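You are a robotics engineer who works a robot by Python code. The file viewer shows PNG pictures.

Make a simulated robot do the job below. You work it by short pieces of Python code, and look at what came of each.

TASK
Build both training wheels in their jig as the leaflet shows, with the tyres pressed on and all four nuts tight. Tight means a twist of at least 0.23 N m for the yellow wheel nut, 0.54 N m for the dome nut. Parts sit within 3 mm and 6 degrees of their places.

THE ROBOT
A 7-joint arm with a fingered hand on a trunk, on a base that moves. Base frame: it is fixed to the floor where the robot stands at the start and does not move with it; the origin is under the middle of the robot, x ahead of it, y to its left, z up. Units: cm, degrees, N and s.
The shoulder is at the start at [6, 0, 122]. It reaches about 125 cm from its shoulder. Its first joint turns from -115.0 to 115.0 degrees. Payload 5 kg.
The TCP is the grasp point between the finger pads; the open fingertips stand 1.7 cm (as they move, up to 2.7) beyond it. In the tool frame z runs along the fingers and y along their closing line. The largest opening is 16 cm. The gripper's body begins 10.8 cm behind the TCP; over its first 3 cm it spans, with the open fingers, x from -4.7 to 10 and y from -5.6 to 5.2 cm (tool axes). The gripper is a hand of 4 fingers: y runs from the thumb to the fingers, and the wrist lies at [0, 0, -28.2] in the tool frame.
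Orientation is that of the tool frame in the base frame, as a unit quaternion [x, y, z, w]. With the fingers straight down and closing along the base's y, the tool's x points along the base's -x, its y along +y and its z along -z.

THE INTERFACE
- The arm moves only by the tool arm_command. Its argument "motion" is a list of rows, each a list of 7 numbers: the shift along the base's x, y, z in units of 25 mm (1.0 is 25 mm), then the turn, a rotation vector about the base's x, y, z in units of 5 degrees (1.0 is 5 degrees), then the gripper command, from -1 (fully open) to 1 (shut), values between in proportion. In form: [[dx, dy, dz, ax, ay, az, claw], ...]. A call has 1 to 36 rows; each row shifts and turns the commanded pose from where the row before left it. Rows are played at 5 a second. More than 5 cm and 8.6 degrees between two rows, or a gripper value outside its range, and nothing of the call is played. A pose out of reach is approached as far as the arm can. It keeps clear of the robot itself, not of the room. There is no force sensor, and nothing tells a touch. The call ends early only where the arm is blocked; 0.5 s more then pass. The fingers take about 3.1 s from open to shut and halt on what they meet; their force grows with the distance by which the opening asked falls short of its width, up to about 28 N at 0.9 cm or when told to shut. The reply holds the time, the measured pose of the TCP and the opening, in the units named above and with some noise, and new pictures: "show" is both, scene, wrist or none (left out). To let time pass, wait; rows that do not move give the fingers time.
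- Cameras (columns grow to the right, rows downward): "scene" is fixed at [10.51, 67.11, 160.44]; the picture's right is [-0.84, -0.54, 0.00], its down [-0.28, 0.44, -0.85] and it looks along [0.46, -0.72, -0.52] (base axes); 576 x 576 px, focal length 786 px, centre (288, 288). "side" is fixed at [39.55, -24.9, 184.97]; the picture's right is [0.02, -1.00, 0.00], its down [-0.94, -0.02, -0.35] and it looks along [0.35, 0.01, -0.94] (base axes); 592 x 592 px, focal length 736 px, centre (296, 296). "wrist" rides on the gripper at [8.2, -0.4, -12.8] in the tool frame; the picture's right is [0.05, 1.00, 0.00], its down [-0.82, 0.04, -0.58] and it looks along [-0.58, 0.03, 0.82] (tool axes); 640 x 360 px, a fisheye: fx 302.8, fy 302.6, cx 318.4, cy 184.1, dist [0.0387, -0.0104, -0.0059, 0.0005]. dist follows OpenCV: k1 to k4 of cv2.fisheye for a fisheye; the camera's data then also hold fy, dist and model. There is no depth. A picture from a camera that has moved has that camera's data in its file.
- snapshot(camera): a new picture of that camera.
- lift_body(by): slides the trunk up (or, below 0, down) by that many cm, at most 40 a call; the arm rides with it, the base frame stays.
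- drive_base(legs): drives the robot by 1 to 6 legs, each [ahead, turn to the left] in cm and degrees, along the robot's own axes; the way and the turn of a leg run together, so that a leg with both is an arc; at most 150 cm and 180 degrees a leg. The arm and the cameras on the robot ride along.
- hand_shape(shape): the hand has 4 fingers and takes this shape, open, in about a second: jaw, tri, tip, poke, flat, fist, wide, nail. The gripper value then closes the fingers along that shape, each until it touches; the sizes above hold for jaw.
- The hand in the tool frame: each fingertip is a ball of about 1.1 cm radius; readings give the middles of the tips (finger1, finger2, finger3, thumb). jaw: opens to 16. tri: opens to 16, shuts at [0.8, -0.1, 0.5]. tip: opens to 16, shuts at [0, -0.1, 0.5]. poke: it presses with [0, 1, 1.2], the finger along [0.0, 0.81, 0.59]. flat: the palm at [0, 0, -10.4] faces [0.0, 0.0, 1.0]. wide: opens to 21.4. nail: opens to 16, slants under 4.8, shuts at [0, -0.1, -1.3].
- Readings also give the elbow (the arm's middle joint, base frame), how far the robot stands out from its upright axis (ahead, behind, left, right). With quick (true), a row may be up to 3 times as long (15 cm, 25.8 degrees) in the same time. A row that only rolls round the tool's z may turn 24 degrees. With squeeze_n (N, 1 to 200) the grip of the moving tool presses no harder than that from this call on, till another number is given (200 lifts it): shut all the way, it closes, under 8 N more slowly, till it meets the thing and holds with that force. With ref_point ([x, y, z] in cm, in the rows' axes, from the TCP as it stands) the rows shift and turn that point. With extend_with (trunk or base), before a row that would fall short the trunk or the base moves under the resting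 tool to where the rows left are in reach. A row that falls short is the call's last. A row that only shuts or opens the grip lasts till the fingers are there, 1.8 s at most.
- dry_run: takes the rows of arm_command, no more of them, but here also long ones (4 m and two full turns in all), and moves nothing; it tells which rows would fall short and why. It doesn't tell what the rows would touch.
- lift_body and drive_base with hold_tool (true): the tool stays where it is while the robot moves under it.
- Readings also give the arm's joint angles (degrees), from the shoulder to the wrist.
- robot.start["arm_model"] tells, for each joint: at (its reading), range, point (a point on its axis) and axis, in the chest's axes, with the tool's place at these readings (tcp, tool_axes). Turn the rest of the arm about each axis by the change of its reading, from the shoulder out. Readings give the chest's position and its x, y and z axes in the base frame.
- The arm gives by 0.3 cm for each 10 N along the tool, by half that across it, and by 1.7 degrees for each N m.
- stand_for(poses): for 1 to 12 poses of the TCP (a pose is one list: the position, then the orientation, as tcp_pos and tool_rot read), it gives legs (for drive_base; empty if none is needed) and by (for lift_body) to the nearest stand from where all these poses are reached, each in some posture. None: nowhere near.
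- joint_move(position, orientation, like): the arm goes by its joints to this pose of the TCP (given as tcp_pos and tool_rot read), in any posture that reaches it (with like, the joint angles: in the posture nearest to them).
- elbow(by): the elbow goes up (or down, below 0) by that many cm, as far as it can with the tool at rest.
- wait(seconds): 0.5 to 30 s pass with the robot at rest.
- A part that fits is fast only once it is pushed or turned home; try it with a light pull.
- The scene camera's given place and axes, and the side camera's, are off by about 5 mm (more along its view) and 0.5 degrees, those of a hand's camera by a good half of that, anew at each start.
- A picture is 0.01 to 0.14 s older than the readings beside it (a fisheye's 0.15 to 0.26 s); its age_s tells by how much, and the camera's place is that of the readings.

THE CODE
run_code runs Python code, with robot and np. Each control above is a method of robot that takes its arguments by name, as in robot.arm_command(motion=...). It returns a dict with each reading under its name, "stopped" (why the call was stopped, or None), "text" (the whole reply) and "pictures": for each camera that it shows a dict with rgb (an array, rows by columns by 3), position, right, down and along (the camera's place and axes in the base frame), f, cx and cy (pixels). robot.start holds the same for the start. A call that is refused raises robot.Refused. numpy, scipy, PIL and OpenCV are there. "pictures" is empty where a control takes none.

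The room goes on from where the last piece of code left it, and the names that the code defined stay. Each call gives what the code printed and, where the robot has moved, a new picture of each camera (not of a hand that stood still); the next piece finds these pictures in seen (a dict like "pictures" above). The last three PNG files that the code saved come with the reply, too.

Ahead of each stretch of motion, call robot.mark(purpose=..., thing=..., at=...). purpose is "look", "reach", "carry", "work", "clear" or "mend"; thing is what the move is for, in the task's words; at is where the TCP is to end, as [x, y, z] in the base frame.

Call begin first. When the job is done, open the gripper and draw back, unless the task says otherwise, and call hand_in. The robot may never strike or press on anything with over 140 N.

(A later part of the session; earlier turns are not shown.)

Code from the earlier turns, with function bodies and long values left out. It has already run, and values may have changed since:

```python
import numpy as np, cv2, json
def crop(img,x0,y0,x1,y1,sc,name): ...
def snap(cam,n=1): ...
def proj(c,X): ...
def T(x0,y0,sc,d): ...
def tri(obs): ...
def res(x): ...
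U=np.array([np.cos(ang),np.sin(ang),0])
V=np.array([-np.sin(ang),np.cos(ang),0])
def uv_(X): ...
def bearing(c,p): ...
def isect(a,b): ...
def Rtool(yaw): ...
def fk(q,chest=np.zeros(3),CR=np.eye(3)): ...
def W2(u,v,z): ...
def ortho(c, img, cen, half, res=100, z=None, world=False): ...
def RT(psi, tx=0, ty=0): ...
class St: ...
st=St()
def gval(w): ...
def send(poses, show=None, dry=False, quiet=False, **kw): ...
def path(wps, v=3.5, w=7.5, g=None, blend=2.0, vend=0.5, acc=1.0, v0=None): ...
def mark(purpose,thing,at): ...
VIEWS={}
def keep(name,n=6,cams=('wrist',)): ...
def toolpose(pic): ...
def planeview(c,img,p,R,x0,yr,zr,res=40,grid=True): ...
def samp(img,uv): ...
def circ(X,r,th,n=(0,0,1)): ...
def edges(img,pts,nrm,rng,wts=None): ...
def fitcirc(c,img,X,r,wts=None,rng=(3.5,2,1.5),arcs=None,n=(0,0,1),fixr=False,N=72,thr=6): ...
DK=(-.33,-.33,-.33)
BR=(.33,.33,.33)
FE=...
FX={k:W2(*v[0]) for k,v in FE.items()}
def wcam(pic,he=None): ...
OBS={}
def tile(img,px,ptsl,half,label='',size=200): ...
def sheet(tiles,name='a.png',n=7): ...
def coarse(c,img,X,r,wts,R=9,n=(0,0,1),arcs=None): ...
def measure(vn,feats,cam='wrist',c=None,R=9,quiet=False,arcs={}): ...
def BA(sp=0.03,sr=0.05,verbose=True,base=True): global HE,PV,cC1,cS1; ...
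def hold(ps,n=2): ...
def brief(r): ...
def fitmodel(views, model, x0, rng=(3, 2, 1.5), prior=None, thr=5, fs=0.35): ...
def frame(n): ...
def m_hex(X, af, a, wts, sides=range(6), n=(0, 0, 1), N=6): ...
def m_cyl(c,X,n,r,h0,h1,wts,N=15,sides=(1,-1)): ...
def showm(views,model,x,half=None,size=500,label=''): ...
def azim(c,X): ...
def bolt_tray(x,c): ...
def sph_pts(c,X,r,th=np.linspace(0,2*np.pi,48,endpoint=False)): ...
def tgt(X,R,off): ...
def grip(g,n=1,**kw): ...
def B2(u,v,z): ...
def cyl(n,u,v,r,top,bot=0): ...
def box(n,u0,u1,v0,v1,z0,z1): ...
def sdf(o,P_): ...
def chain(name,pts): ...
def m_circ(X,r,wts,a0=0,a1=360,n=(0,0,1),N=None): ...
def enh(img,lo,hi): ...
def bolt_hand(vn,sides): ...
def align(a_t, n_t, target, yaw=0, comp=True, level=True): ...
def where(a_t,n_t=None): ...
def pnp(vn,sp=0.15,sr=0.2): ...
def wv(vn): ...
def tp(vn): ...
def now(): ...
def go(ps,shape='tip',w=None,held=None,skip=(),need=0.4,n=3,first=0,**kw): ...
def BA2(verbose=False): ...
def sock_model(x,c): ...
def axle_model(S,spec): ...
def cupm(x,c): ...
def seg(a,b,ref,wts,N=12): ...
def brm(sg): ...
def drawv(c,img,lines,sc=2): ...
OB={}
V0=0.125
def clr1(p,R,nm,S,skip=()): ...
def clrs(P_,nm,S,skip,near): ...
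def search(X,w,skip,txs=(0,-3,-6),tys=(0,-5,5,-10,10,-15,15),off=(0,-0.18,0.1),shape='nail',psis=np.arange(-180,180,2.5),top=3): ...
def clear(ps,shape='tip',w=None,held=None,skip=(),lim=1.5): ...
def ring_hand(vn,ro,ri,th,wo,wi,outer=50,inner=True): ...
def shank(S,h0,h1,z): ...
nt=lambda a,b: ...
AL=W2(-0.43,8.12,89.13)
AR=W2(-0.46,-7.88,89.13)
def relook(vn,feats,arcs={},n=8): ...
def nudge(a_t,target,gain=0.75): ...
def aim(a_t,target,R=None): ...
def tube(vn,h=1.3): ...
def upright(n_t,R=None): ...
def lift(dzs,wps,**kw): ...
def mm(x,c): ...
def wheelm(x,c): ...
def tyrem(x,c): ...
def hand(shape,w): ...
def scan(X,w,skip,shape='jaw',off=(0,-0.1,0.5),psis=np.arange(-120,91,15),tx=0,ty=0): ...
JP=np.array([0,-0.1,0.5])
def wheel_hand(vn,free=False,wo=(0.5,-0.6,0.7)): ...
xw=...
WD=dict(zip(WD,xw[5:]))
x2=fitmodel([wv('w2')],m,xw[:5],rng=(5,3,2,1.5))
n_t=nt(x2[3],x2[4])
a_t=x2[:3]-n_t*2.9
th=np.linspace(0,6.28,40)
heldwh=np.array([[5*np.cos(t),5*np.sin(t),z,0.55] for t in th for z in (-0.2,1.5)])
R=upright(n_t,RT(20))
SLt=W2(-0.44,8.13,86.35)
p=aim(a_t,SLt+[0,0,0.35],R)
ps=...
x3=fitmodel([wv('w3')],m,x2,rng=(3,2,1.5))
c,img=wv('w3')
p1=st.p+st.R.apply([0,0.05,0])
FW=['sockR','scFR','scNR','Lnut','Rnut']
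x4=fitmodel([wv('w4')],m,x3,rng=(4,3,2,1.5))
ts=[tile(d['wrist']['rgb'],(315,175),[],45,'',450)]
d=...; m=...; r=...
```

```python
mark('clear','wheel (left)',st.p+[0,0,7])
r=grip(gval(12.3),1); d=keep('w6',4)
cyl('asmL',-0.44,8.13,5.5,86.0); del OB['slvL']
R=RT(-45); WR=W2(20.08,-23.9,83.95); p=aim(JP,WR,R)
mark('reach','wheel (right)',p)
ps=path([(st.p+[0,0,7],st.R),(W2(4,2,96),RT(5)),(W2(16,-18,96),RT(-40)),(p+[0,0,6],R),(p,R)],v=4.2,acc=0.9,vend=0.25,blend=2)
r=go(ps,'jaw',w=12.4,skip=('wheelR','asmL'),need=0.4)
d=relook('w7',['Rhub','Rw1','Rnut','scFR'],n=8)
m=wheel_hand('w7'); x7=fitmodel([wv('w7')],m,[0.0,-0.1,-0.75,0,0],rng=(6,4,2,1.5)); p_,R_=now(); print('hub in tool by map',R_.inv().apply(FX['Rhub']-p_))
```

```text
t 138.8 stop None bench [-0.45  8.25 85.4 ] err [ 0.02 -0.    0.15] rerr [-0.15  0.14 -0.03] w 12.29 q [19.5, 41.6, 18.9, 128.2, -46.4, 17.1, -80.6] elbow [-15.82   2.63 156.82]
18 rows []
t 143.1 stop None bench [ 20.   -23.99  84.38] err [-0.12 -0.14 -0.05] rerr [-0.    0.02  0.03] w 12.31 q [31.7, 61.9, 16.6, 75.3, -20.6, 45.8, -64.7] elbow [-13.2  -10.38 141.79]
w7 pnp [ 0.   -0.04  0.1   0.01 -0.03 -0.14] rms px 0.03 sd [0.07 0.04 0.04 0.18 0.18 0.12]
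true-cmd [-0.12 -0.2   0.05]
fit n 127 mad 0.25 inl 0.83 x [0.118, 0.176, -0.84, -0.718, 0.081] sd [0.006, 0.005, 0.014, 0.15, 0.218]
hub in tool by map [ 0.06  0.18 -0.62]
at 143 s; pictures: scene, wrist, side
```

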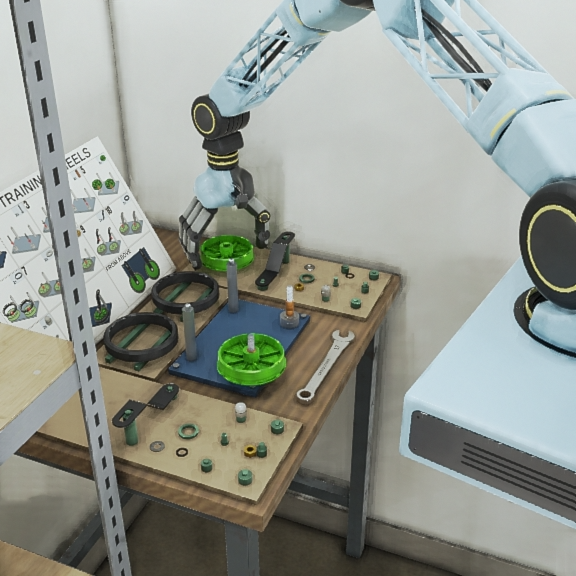

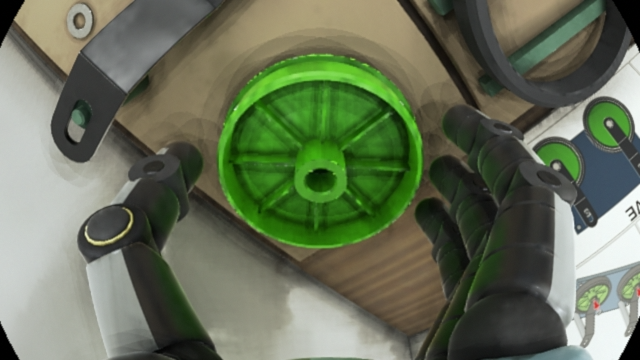

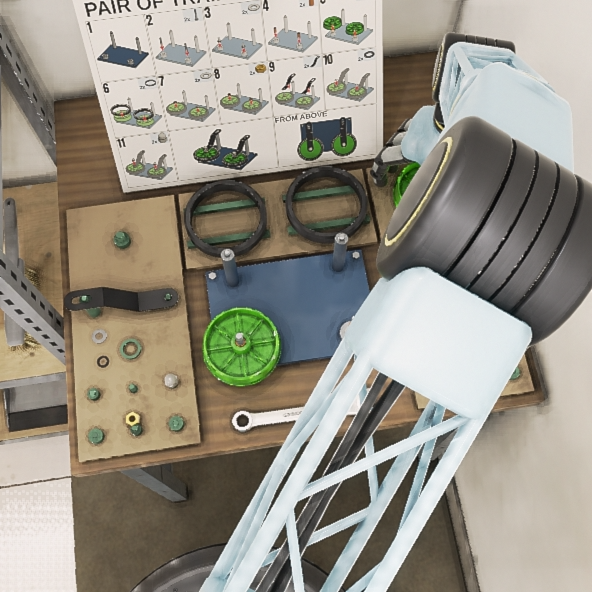

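```python
r=send([(st.p+st.R.apply([0.05,0.17,0.1]),st.R,gval(11.9))],quiet=True)
r=grip(1.0,2,squeeze_n=10); print(r['fingertips']); assert 8.8<r['width']<11
d=keep('w8',8); x8=fitmodel([wv('w8')],wheel_hand('w8'),[0.05,-0.1,-0.95,0,0],rng=(6,4,2,1.5))
del OB['wheelR']
n_t=nt(0,0.3); a_t=x8[:3]-n_t*2.9
R=upright(n_t,RT(-45)); SRt=W2(-0.45,-7.87,86.35); p=aim(a_t,SRt+[0,0,0.35],R)
mark('carry','wheel (right)',p-[0,0,3.3])
ps=lift((0.3,0.9,1.7),[(st.p+[0,0,6],R),(W2(17,-21.5,95.5),R),(p*[1,1,0]+[0,0,95.4]+U*2.5-V*2,R),(p+[0,0,4.8],R),(p,R)],v=3,acc=0.6,vend=0.25,blend=1.2)
r=go(ps,'jaw',w=10.4,held=heldwh,need=0.3,skip=('slvR',),first=2)
d=keep('w9',12); ts=measure('w9',['scFL','scFR','Rblk','Rw1','Rnut']); d['fix']=pnp('w9'); print('true-cmd',now()[0]-st.p)
m=wheel_hand('w9',wo=(0.3,-0.6,0.8)); x3=fitmodel([wv('w9')],m,x8,rng=(3,2,1.5)); where(x3[:3]-nt(x3[3],x3[4])*2.9,nt(x3[3],x3[4]))
c,img=wv('w9'); sheet([tile(img,(315,175),[],35,'',500),tile(img,(315,175),[proj(c,circ(AR,0.41,np.linspace(0,6.28,40)))],35,'',500)],'a.png')
```

```text
t 145.5 stop None bench [ 20.09 -23.77  84.41] err [-0.12 -0.08  0.08] rerr [0.05 0.03 0.03] w 9.48 q [31.6, 61.9, 16.6, 75.3, -20.5, 45.8, -64.5] elbow [-13.13 -10.41 141.75]
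[[2.95, 5.19, 0.66], [0.02, 6.22, 0.62], [-3.01, 5.25, 0.57], [0.02, -6.67, 0.42]]
fit n 131 mad 0.22 inl 0.79 x [0.044, -0.14, -0.836, -0.515, -0.209] sd [0.006, 0.005, 0.013, 0.129, 0.187]
20 rows [((1.39, 'f13', 13), 'pinR')]
t 150.4 stop None bench [-0.27 -7.87 88.74] err [ 0.07 -0.02 -0.  ] rerr [0.1  0.18 0.08] w 9.16 q [31.0, 39.4, 13.7, 120.2, -21.8, 22.9, -55.7] elbow [-21.11  -2.66 157.82]
w9 scFL d [0.01 0.13] r 0.522 mad 0.18 inl 1.00 
w9 scFR d [0.04 0.2 ] r 0.516 mad 0.12 inl 1.00 
w9 Rblk d [-1.19 -0.29] r 0.958 mad 0.23 inl 0.36 BAD
w9 Rw1 d [0.06 0.35] r 0.997 mad 0.17 inl 0.65 
w9 Rnut d [0.03 0.24] r 0.501 mad 0.15 inl 0.93 
w9 pnp [-0.03 -0.09  0.1  -0.14  0.07 -0.11] rms px 0.13 sd [0.06 0.08 0.05 0.11 0.17 0.09]
true-cmd [ 0.01 -0.15  0.1 ]
fit n 124 mad 0.19 inl 0.81 x [0.016, -0.069, -0.848, 0.397, 0.307] sd [0.007, 0.005, 0.013, 0.15, 0.213]
part at [-0.41 -8.05 86.79] lean u,v deg [-0.03  0.28]
at 150 s; pictures: scene, wrist, side, a.png
```

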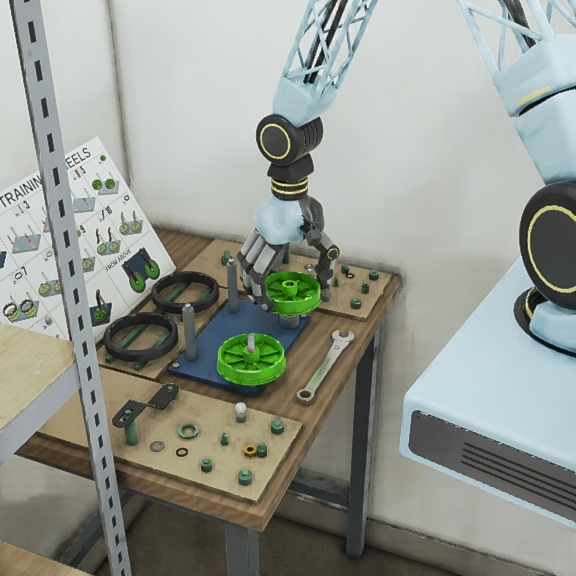

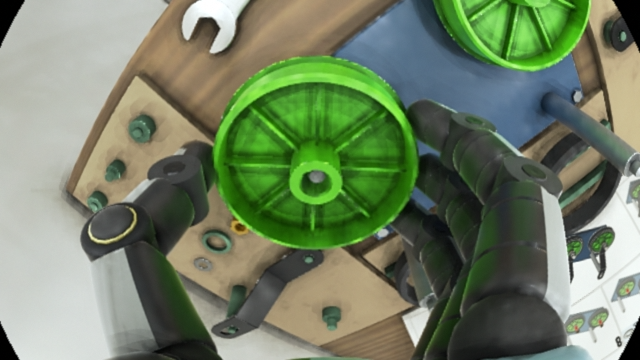

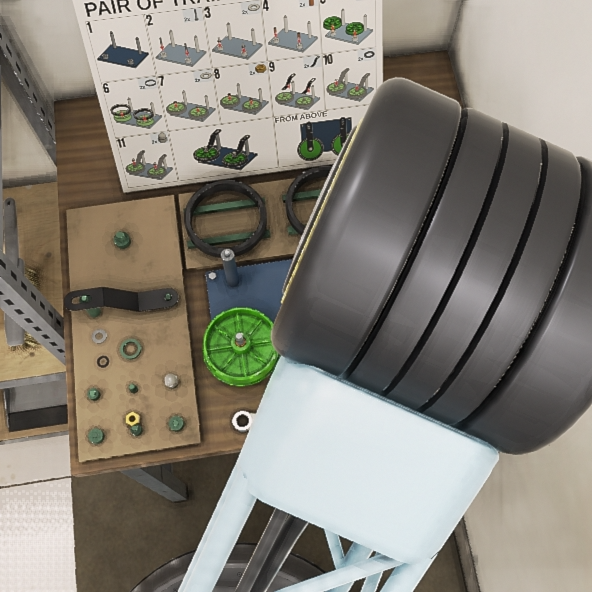

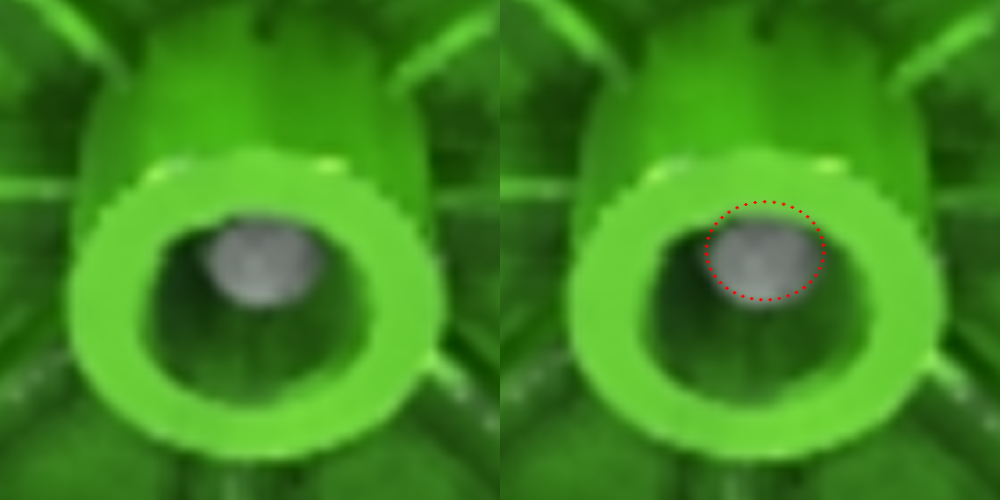

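```python
p1=st.p+V*0.1-U*0.03
r=send(hold([(p1+[0,0,-dz],st.R,1.0) for dz in (0.1,0.25,0.4,0.6,0.9,1.2)],2),show='wrist')
FW=['scFL','scFR','Rw1','Rnut']
d=relook('w10',FW); m=wheel_hand('w10',wo=(0.3,-0.6,0.8)); x4=fitmodel([wv('w10')],m,x3,rng=(4,3,2,1.5)); where(x4[:3]-nt(x4[3],x4[4])*2.9,nt(x4[3],x4[4]))
ts=[tile(d['wrist']['rgb'],(315,175),[],45,'',450)]
if abs(x4[2]-x3[2])<0.12 and now()[0][2]-st.p[2]<0.2:
    r=send(hold([(st.p+[0,0,-dz],st.R,1.0) for dz in (0.4,0.9,1.4,1.8,2.05,2.2)],2),show='wrist')
    d=relook('w11',FW); m=wheel_hand('w11',wo=(0.3,-0.6,0.8)); x5=fitmodel([wv('w11')],m,x3,rng=(4,3,2,1.5)); where(x5[:3]-nt(x5[3],x5[4])*2.9,nt(x5[3],x5[4]))
    ts.append(tile(d['wrist']['rgb'],(315,185),[],45,'',450))
sheet(ts,'a.png')
```

```text
t 152.1 stop None bench [-0.29 -7.82 87.41] err [ 0.09 -0.07 -0.13] rerr [ 0.11  0.24 -0.01] w 9.16 q [30.3, 40.7, 12.9, 120.2, -22.3, 21.6, -55.2] elbow [-20.33  -3.04 157.01]
w10 pnp [-0.08 -0.1   0.08 -0.09 -0.01 -0.01] rms px 0.02 sd [0.06 0.08 0.05 0.12 0.16 0.1 ]
true-cmd [ 0.01 -0.19 -0.04]
fit n 123 mad 0.20 inl 0.81 x [0.017, -0.064, -0.851, 0.603, 0.303] sd [0.006, 0.005, 0.013, 0.154, 0.233]
part at [-0.43 -7.98 85.45] lean u,v deg [-0.2   0.37]
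t 153.8 stop None bench [-0.44 -7.8  85.34] err [-0.06 -0.08 -0.  ] rerr [0.08 0.28 0.06] w 9.16 q [29.3, 42.8, 11.6, 119.8, -23.0, 19.6, -54.5] elbow [-18.85  -3.57 155.74]
w11 pnp [ 0.04 -0.12  0.13 -0.05 -0.03 -0.04] rms px 0.05 sd [0.05 0.06 0.05 0.08 0.16 0.08]
true-cmd [-0.02 -0.22  0.13]
fit n 112 mad 0.25 inl 0.79 x [0.034, -0.049, -0.902, 0.334, 0.571] sd [0.007, 0.006, 0.016, 0.154, 0.242]
part at [-0.49 -7.99 83.48] lean u,v deg [0.2  0.36]
at 154 s; pictures: scene, wrist, side, a.png
```

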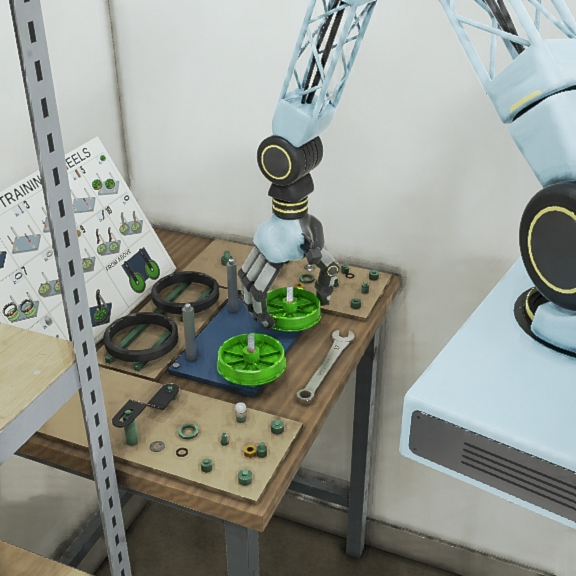

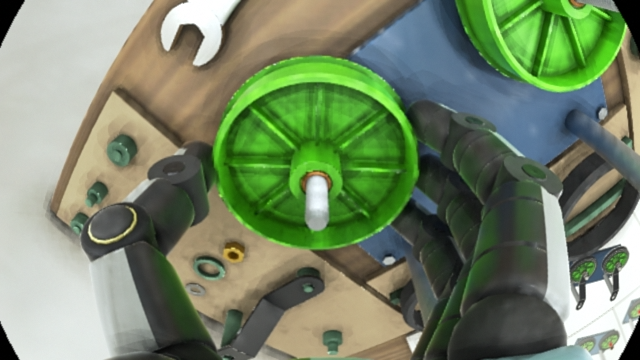

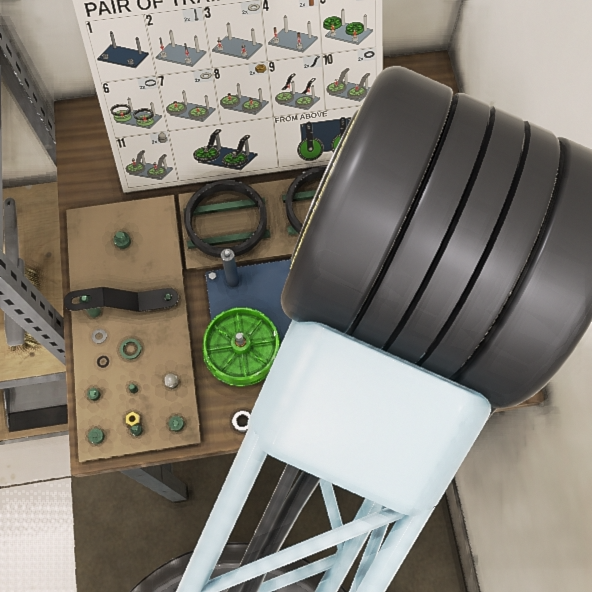

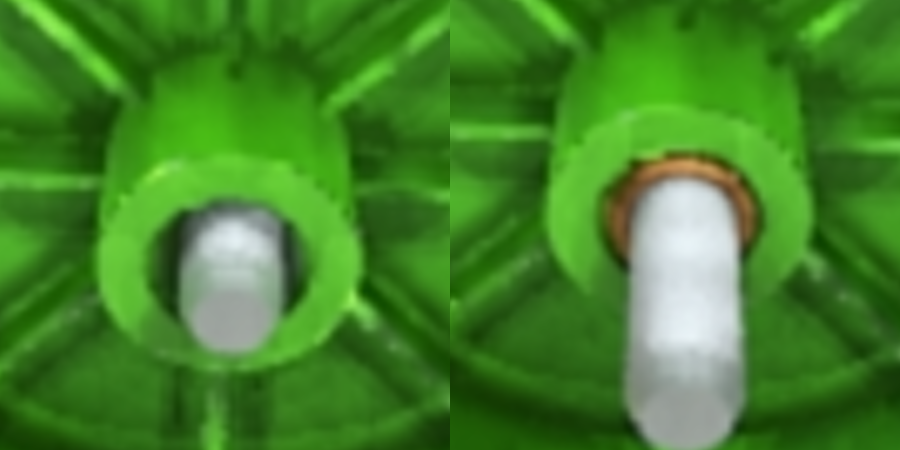

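```python
mark('clear','wheel (right)',st.p+[0,0,7])
r=grip(gval(12.3),1)
cyl('asmR',-0.45,-7.87,5.5,86.0); del OB['slvR']
for s_,sg in (('L',1),('R',-1)): cyl('wpeg'+s_,20.06,V0+sg*24,1.3,83.3)
R=RT(-28); TL=W2(20.59,7.91,83.5); p=aim(JP,TL,R)
mark('reach','tyre (left)',p)
ps=path([(st.p+[0,0,7],st.R),(W2(6,-3,96),RT(-40)),(W2(18.5,6.5,95.5),R),(p+[0,0,6],R),(p,R)],v=4.0,acc=0.9,vend=0.25,blend=2)
ps=[(a,b,gval(12.3) if i<3 else gval(14.0)) for i,(a,b,c_) in enumerate(ps)]
r=go(ps,'jaw',skip=('tyreL','asmR'),need=0.4); print(r['fingertips'])
d=relook('t1',['scFL','scFR'],n=8)
TD=dict(ro=6.2,h=1.85,ri=5.275,rob=6.2,rib=5.275)
def tyre_hand(vn,free=False):
    p,R=tp(vn)
    def m(x,c):
        C=p+R.apply(x[:3]); n=R.apply(nt(x[3],x[4])); az=azim(c,C); w=dict(TD)
        if free: w.update(dict(zip(TD,x[5:])))
        return [m_circ(C,w['ro'],BR,az+130,az+230,n,N=26), m_circ(C-n*w['h'],w['rob'],BR,az-50,az+50,n,N=26), m_circ(C,w['ri'],DK,az-60,az+60,n,N=30), m_circ(C-n*w['h'],w['rib'],DK,az+100,az+260,n,N=40)]
    return m
p_,R_=now(); q=R_.inv().apply(W2(20.59,7.91,84.05)-p_); print(q)
m=tyre_hand('t1',True); xt=fitmodel([wv('t1')],m,list(q)+[0,0]+list(TD.values()),prior=[.2,.2,.05,.1,.1,.1,.1,.05,.1,.05],rng=(5,3,2,1.5))
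sheet(showm([wv('t1')],m,xt,size=700),'a.png')
```

```text
t 155.5 stop None bench [-0.38 -7.84 85.33] err [ 0.   -0.1  -0.02] rerr [0.02 0.18 0.07] w 12.33 q [29.2, 42.9, 11.6, 119.8, -23.0, 19.6, -54.5] elbow [-18.79  -3.49 155.42]
15 rows []
t 159.1 stop None bench [20.54  7.89 83.93] err [-0.07 -0.08 -0.05] rerr [0.05 0.11 0.  ] w 13.98 q [12.2, 53.8, 18.1, 96.6, -26.4, 34.0, -51.5] elbow [ -8.02   4.28 148.46]
[[3.02, 7.96, 0.74], [-0.06, 8.11, 0.58], [-3.08, 8.07, 0.55], [-0.02, -8.3, 0.42]]
t1 pnp [ 0.04 -0.01  0.02 -0.02 -0.02  0.03] rms px 0.01 sd [0.08 0.13 0.11 0.17 0.19 0.18]
true-cmd [-0.03 -0.09 -0.02]
[ 0.01  0.04 -0.09]
fit n 85 mad 0.13 inl 0.93 x [0.013, 0.074, -0.114, -0.105, 0.109, 6.12, 1.864, 5.368, 6.326, 5.295] sd [0.065, 0.014, 0.076, 0.3, 0.17, 0.062, 0.081, 0.054, 0.051, 0.046]
at 159 s; pictures: scene, wrist, side, a.png
```

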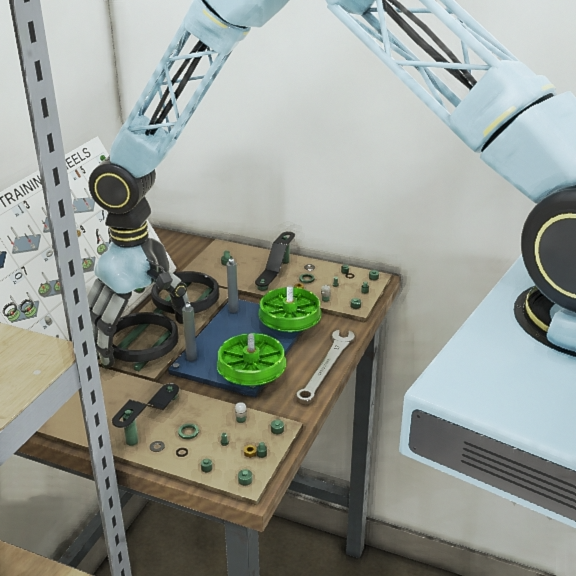

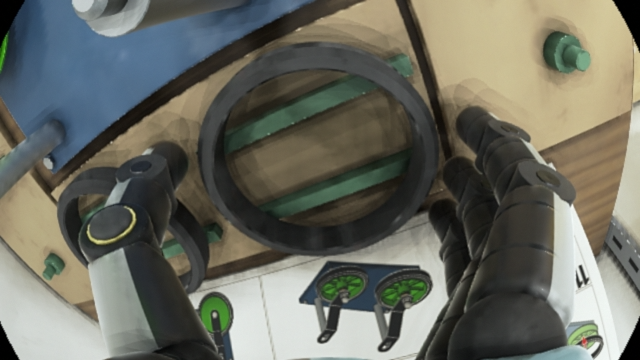

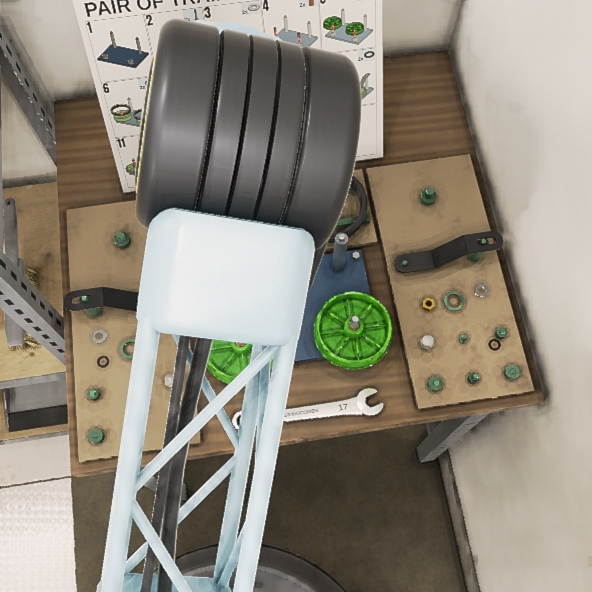

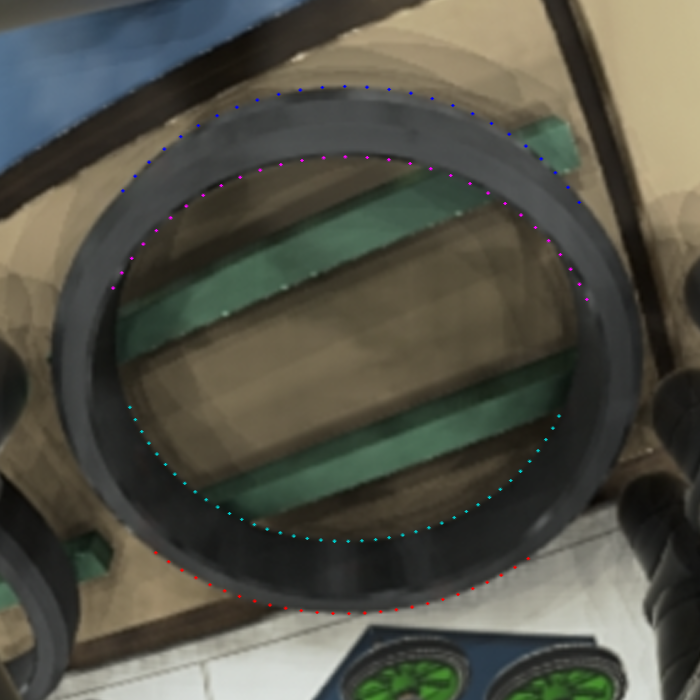

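```python
TD=dict(ro=6.16,h=1.87,ri=5.33,rob=6.29,rib=5.33)
r=send([(st.p+st.R.apply([0.03,0.12,0.05]),st.R,gval(13.6))],quiet=True)
r=grip(1.0,2,squeeze_n=14); print(r['fingertips']); assert 10.5<r['width']<13
d=keep('t2',8); x8=fitmodel([wv('t2')],tyre_hand('t2'),[0.03,-0.1,-0.15,0,0],rng=(6,4,2,1.5))
del OB['tyreL']
heldty=np.array([[5.8*np.cos(t),5.8*np.sin(t),z,0.5] for t in th for z in (0.3,1.25)])
n_t=nt(0,0.3); a_t=x8[:3]-n_t*1.87
R=upright(n_t,RT(-45)); RimL=W2(-0.44,8.13,85.97); p=aim(a_t,RimL+[0,0,0.6],R)
mark('carry','tyre (left)',p-[0,0,2.5])
ps=lift((0.3,0.9,1.7),[(st.p+[0,0,7],st.R),(W2(19,8,95.5),st.R),(p*[1,1,0]+[0,0,95.3]+U*2,R),(p+[0,0,4.5],R),(p,R)],v=3,acc=0.6,vend=0.25,blend=1.2)
r=go(ps,'jaw',w=12.3,held=heldty,need=0.3,first=2)
d=keep('t3',12); ts=measure('t3',['scFL','scFR','Lblk','Lw1','Rnut','Lnut','ring']); d['fix']=pnp('t3'); print('true-cmd',now()[0]-st.p)
m=tyre_hand('t3'); x3=fitmodel([wv('t3')],m,x8,rng=(3,2,1.5)); where(x3[:3]-nt(x3[3],x3[4])*1.87,nt(x3[3],x3[4]))
sheet(showm([wv('t3')],m,x3,size=700),'a.png')
```

```text
t 161.3 stop None bench [20.66  7.97 83.82] err [ 0.03 -0.11 -0.11] rerr [ 0.04  0.09 -0.04] w 11.41 q [12.0, 53.9, 18.1, 96.5, -26.4, 34.1, -51.3] elbow [ -7.92   4.22 148.16]
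[[3.01, 6.13, 0.61], [-0.03, 7.24, 0.64], [-3.03, 6.21, 0.58], [-0.01, -7.88, 0.41]]
fit n 77 mad 0.15 inl 0.90 x [0.05, -0.286, -0.1, 0.107, -0.203] sd [0.007, 0.012, 0.022, 0.179, 0.161]
19 rows [((0.54, 'held', 17), 'asmL'), ((1.26, 'held', 12), 'pinL'), ((1.41, 'held', 0), 'jig')]
t 165.8 stop None bench [-0.33  8.2  88.34] err [-0.1  -0.08  0.02] rerr [0.17 0.19 0.02] w 11.17 q [13.0, 36.8, 11.4, 128.7, -23.0, 16.5, -37.4] elbow [-17.01   7.31 159.61]
t3 scFL d [-0.04  0.1 ] r 0.495 mad 0.35 inl 0.72 BAD
t3 scFR d [-0.43 -0.18] r 0.364 mad 0.23 inl 0.72 
t3 Lw1 d [0.03 0.11] r 1.089 mad 0.11 inl 1.00 
t3 ring d [-0.03  0.11] r 0.922 mad 0.12 inl 0.50 BAD
t3 pnp [ 0.22 -0.01 -0.14 -0.14 -0.07  0.59] rms px 0.05 sd [0.07 0.12 0.07 0.15 0.2  0.11]
true-cmd [ 0.18 -0.05 -0.11]
fit n 99 mad 0.11 inl 0.93 x [0.046, -0.169, -0.09, 0.333, 0.066] sd [0.006, 0.015, 0.019, 0.146, 0.173]
part at [-0.2   8.1  86.43] lean u,v deg [-0.29  0.02]
at 166 s; pictures: scene, wrist, side, a.png
```

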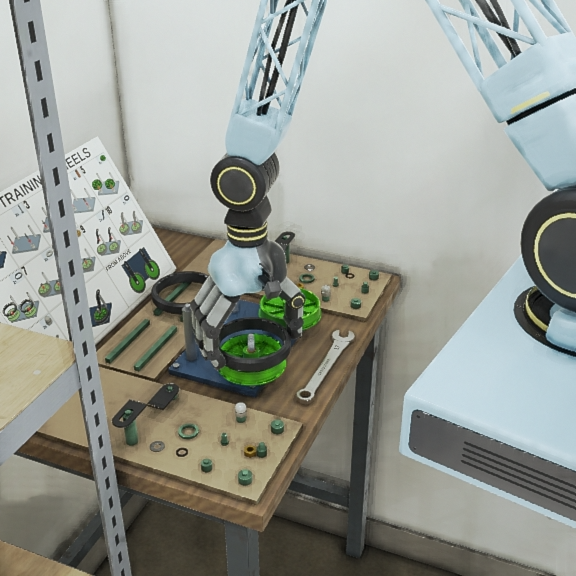

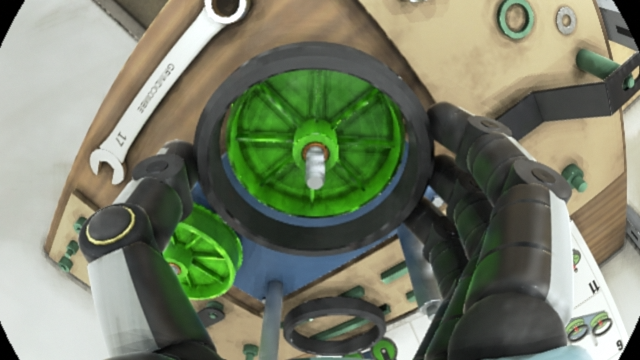

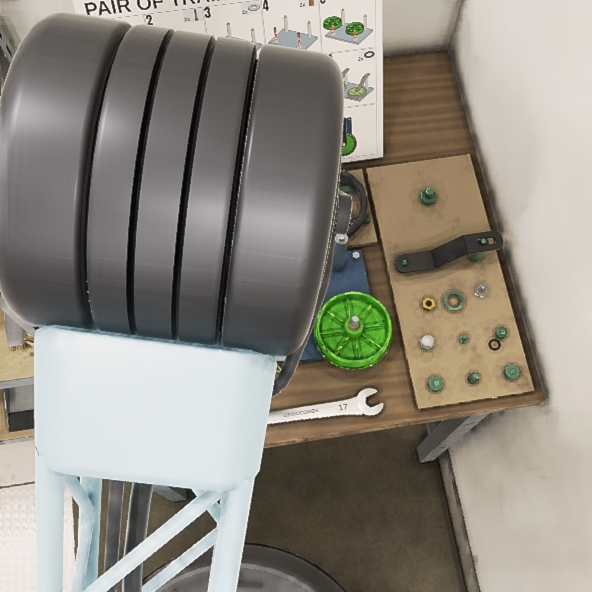

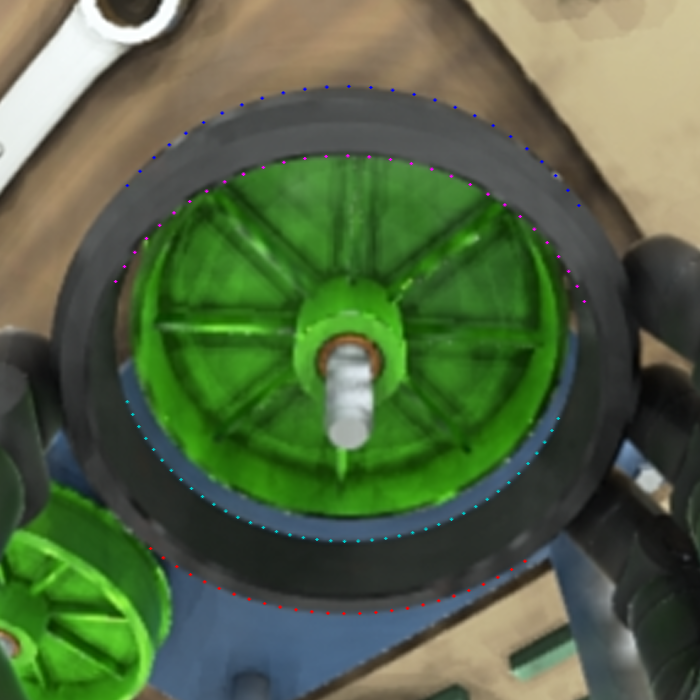

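```python
OBS.pop(('t3','wrist','scFR')); d['fix']=pnp('t3',0.08,0.1); print('true-cmd',now()[0]-st.p)
def wheel_thru(vn):
    p,R=tp(vn)
    def m(x,c):
        C=p+R.apply(x[:3]); n=np.array([0,0,1.]); az=azim(c,C)
        return [m_circ(C-n*WD['dt'],WD['rt']+x[3],(0.3,-0.6,0.8),az+115,az+245,n,N=40), m_circ(C,0.72,(-1,0.7,0),az-110,az+110,n,N=24), m_circ(C+n*2.8,0.39,(-0.5,0.2,-0.7),az+110,az+250,n,N=16)]
    return m
p_,R_=now(); q=R_.inv().apply(W2(-0.44,8.13,86.37)-p_); print('map',q)
m=wheel_thru('t3'); xq=fitmodel([wv('t3')],m,list(q)+[0],prior=[.2,.2,.07,.1])
sheet(showm([wv('t3')],m,xq,size=600),'a.png')
a_t=x3[:3]-nt(x3[3],x3[4])*1.87; print('tyre bottom in tool',a_t); where(a_t,nt(x3[3],x3[4])); where(xq[:3],[0,0,-1])
```

```text
t3 pnp [ 0.01 -0.05 -0.04 -0.04  0.   -0.01] rms px 0.03 sd [0.05 0.07 0.08 0.1  0.09 0.1 ]
true-cmd [-0.1  -0.14 -0.02]
map [ 0.06 -0.09  1.93]
fit n 80 mad 0.11 inl 0.94 x [0.132, -0.096, 1.862, 0.018] sd [0.033, 0.007, 0.052, 0.017]
tyre bottom in tool [ 0.04 -0.17  1.78]
part at [-0.48  8.05 86.52] lean u,v deg [-0.23 -0.08]
part at [-0.5   8.18 86.44] lean u,v deg [-0.05 -0.37]
at 166 s; pictures: a.png
```

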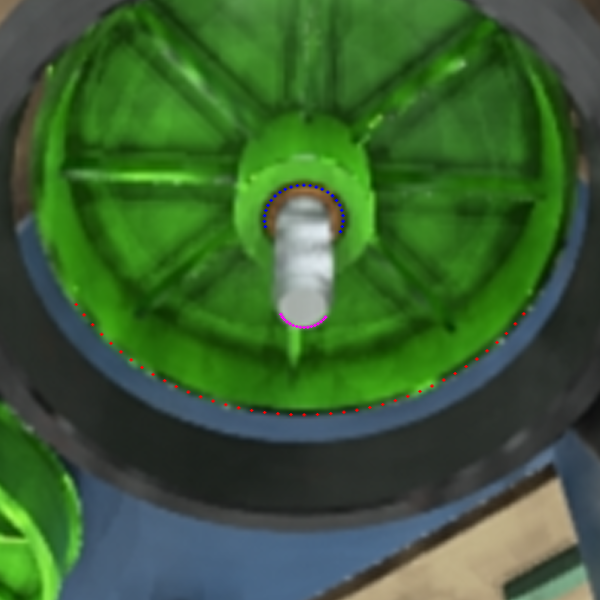

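```python
def tyre_state(vn,x0):
    d=keep(vn,8); p,R=toolpose(d['wrist']); q=R.inv().apply(W2(*AX,86.4)-p)
    xq=fitmodel([wv(vn)],wheel_thru2(vn),list(q),prior=[.15,.15,.15],rng=(4,2,1.5))
    x=fitmodel([wv(vn)],tyre_hand2(vn),x0,rng=(4,3,2,1.5),prior=[.3,.3,.5,3,3])
    print('lag z %.2f'%(p[2]-st.p[2]),'tyre top above hub top %.2f'%(xq[2]-x[2]),'rel xy',x[:2]-xq[:2],'tcp-cmd',np.array(st.last['tcp_pos'])-[0.18,0.05,-0.08]-st.p)
    return x,xq
def wheel_thru2(vn):
    p,R=tp(vn)
    def m(x,c):
        C=p+R.apply(x[:3]); n=np.array([0,0,1.]); az=azim(c,C)
        return [m_circ(C,0.72,(-1,0.7,0),az-110,az+110,n,N=24), m_circ(C+n*2.8,0.39,(-0.5,0.2,-0.7),az+110,az+250,n,N=16)]
    return m
def tyre_hand2(vn):
    m=tyre_hand(vn); return lambda x,c: m(x,c)[:3]
AX=(-0.44,8.13)
p1=st.p+V*0.06
r=send(hold([(p1+[0,0,-dz],st.R,1.0) for dz in (0.2,0.45,0.7,1.0,1.3,1.6)],2),show='wrist',squeeze_n=25)
x4,xq=tyre_state('t4',x3)
crop(VIEWS['t4']['wrist']['rgb'],170,25,470,275,3,'a.png'); crop(snap('scene',4)['rgb'],190,290,320,400,6,'b.png')
```

```text
t 167.5 stop None bench [-0.21  8.08 86.69] err [ 0.05 -0.24 -0.03] rerr [0.2  0.32 0.11] w 11.09 q [12.0, 38.7, 10.1, 128.3, -23.6, 14.8, -36.9] elbow [-15.67   6.96 158.69]
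fit n 40 mad 0.09 inl 0.97 x [0.201, -0.107, 0.212] sd [0.029, 0.006, 0.04]
fit n 50 mad 0.16 inl 0.90 x [0.042, -0.144, -0.099, 0.284, 0.146] sd [0.007, 0.021, 0.026, 0.226, 0.3]
lag z -0.03 tyre top above hub top 0.31 rel xy [-0.16 -0.04] tcp-cmd [-0.03 -0.22 -0.16]
at 168 s; pictures: scene, wrist, side, a.png, b.png
```

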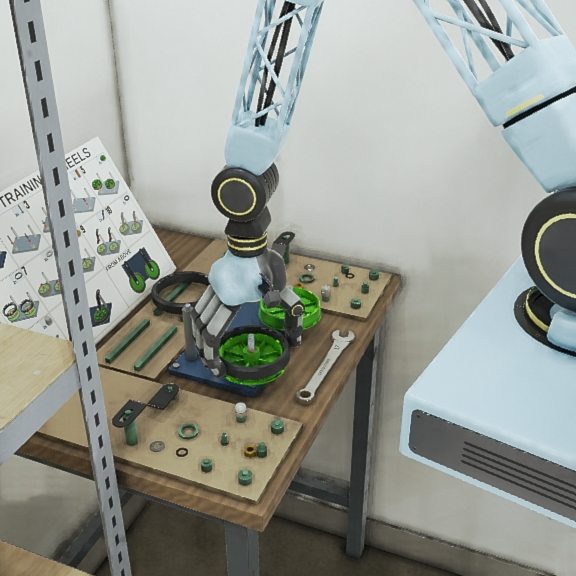

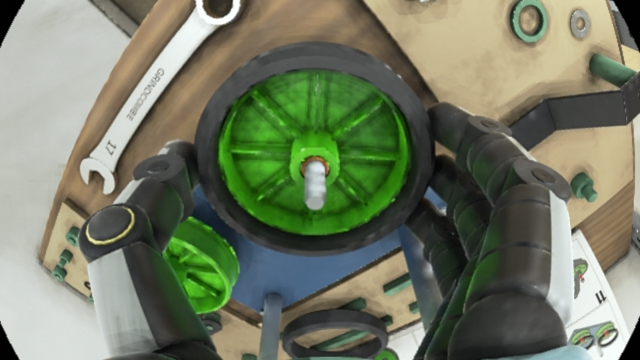

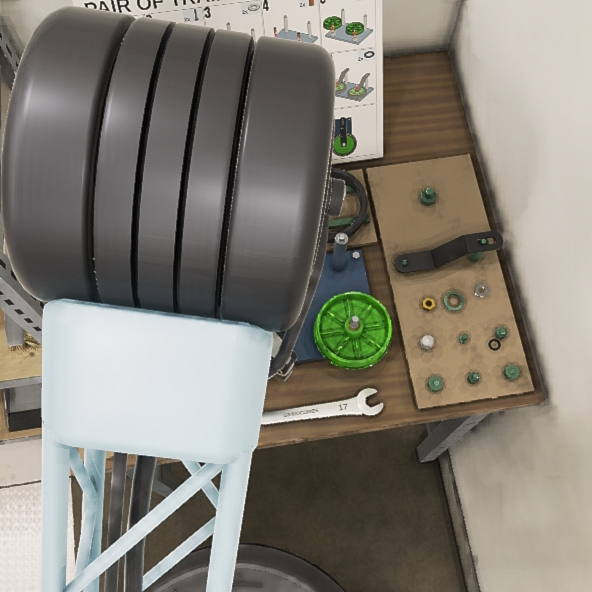

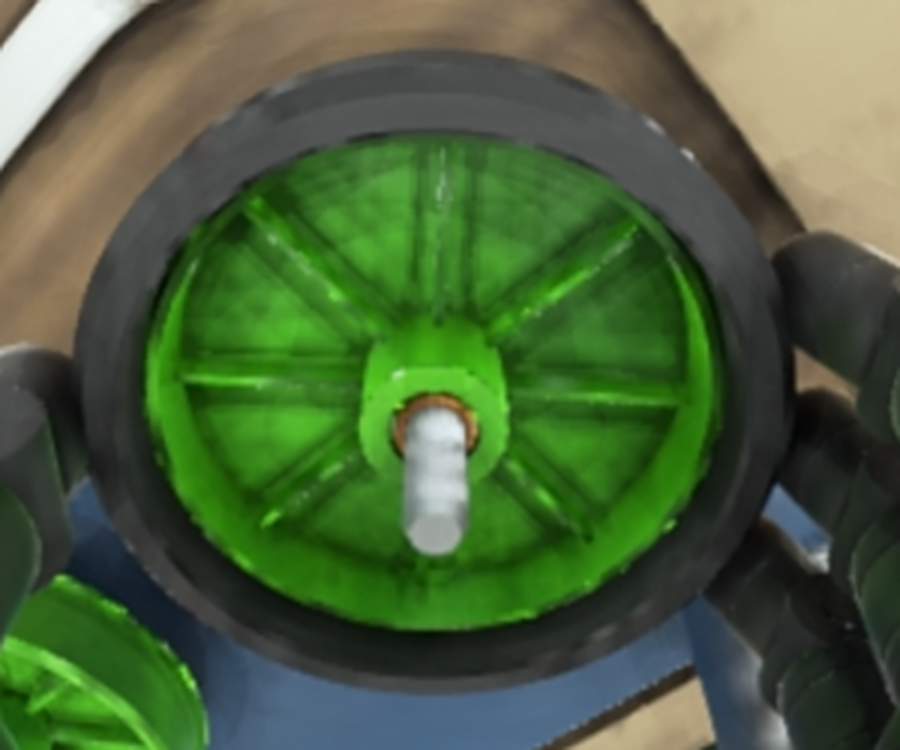

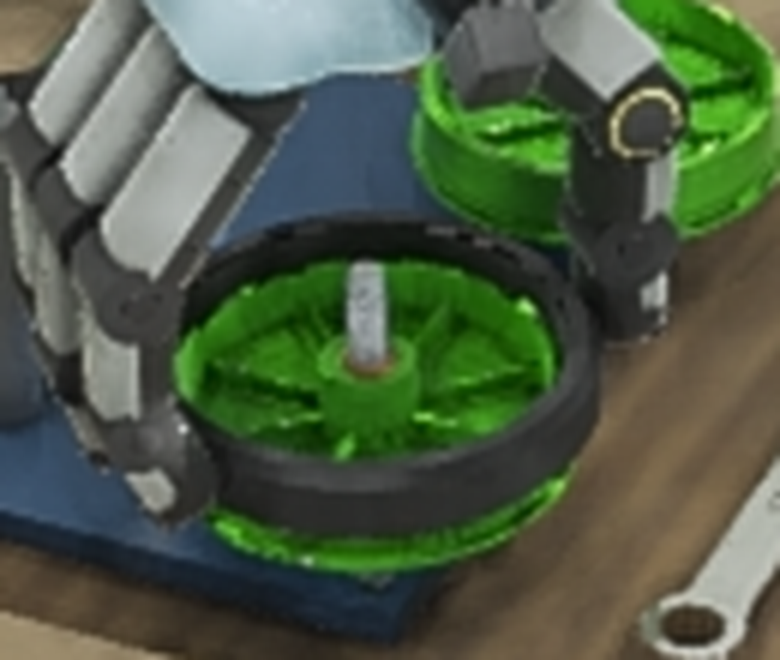

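```python
r=send(hold([(st.p+[0,0,-dz],st.R,1.0) for dz in (0.25,0.5,0.75,0.95)],2),show='wrist')
x5,xq=tyre_state('t5',x4)
crop(VIEWS['t5']['wrist']['rgb'],170,25,470,275,3,'a.png'); crop(snap('scene',4)['rgb'],190,290,320,400,6,'b.png')
```

```text
t 168.8 stop None bench [-0.33  8.18 85.66] err [-0.08 -0.16 -0.11] rerr [0.14 0.23 0.15] w 11.09 q [11.3, 39.8, 9.4, 128.1, -23.9, 13.8, -36.5] elbow [-14.93   7.29 157.55]
fit n 40 mad 0.13 inl 1.00 x [0.168, -0.154, -0.698] sd [0.03, 0.006, 0.036]
fit n 58 mad 0.34 inl 0.78 x [0.021, -0.101, -0.386, -2.72, 0.81] sd [0.009, 0.016, 0.026, 0.187, 0.344]
lag z -0.11 tyre top above hub top -0.31 rel xy [-0.15  0.05] tcp-cmd [-0.09 -0.16 -0.12]
at 169 s; pictures: scene, wrist, side, a.png, b.png
```

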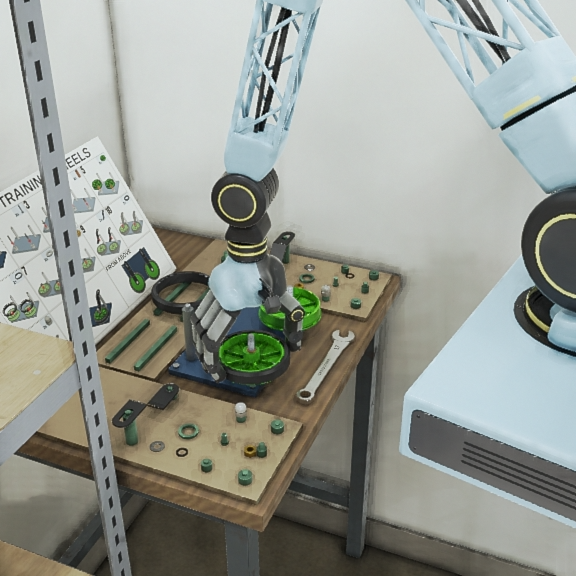

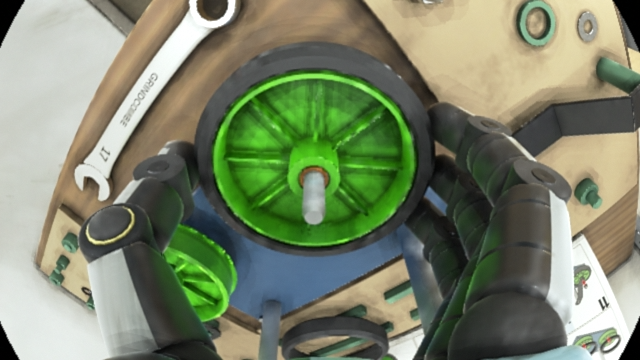

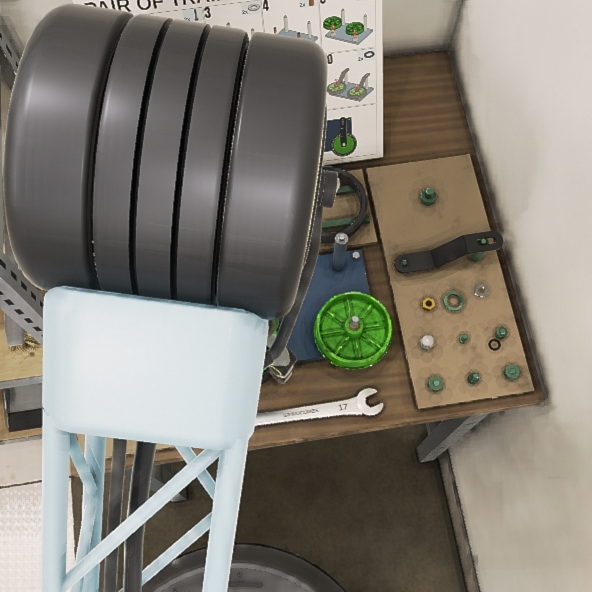

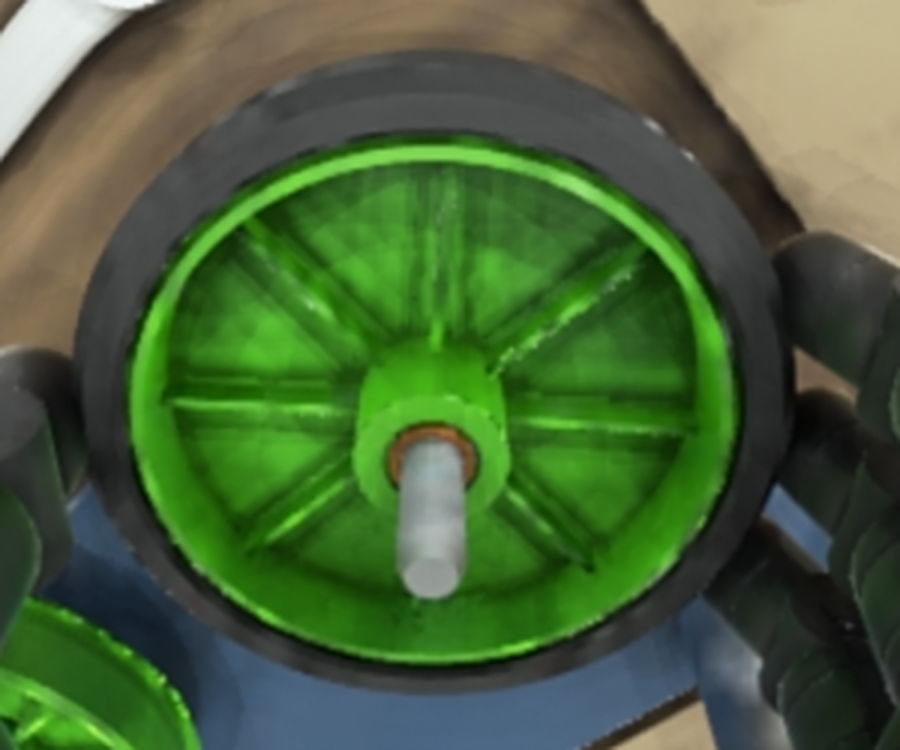

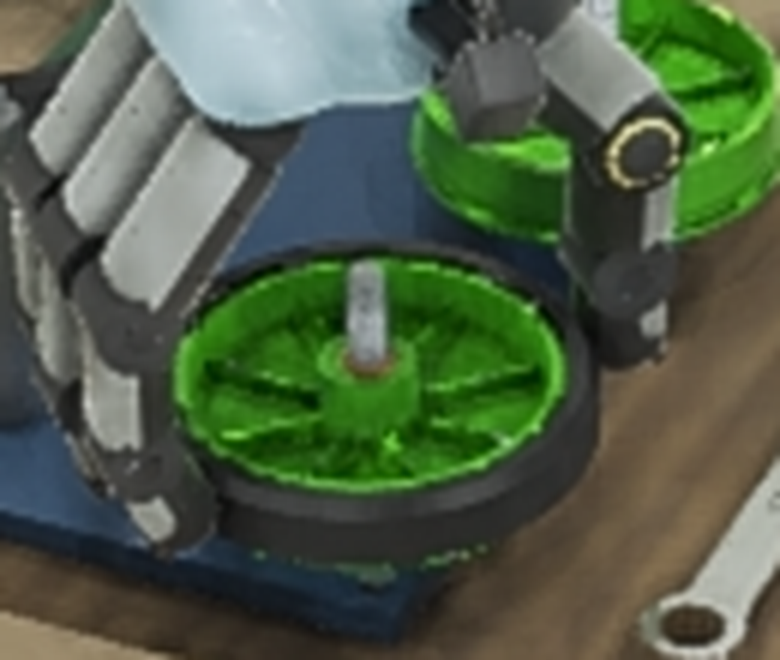

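```python
def tyre_hand2(vn):
    m=tyre_hand(vn); return lambda x,c: m(x,c)[:2]
def tyre_state(vn,x0):
    d=keep(vn,8); p,R=toolpose(d['wrist']); q=R.inv().apply(W2(*AX,86.4)-p)
    xq=fitmodel([wv(vn)],wheel_thru2(vn),list(q),prior=[.15,.15,.3],rng=(4,2,1.5))
    x=fitmodel([wv(vn)],tyre_hand2(vn),x0,rng=(4,3,2,1.5),prior=[.03,.05,.5,1,.5])
    print('lag z %.2f'%(p[2]-st.p[2]),'tyre top above hub top %.2f'%(xq[2]-x[2]),'tcp-cmd',np.array(st.last['tcp_pos'])-[0.18,0.05,-0.08]-st.p,st.last['fingertips'])
    return x,xq
r=send(hold([(st.p+[0,0,-dz],st.R,1.0) for dz in (0.2,0.4,0.6)],2),show='wrist',squeeze_n=200)
x6,xq=tyre_state('t6',x4)
crop(VIEWS['t6']['wrist']['rgb'],170,25,470,275,3,'a.png'); crop(snap('scene',4)['rgb'],190,290,320,400,6,'b.png')
```

```text
t 169.9 stop None bench [-0.23  8.2  85.41] err [ 0.01 -0.12  0.23] rerr [0.14 0.21 0.06] w 11.05 q [11.0, 40.1, 9.1, 128.0, -24.0, 13.5, -36.3] elbow [-14.87   7.16 157.6 ]
fit n 40 mad 0.13 inl 0.97 x [0.223, -0.149, -0.98] sd [0.028, 0.006, 0.034]
fit n 43 mad 0.11 inl 0.95 x [0.042, -0.182, -0.112, 0.408, -0.129] sd [0.009, 0.022, 0.049, 0.548, 0.317]
lag z 0.23 tyre top above hub top -0.87 tcp-cmd [-0.15 -0.14  0.25] [[2.97, 6.25, 0.57], [-0.01, 6.96, 0.7], [-2.97, 6.14, 0.57], [0.02, -7.35, 0.43]]
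at 170 s; pictures: scene, wrist, side, a.png, b.png
```

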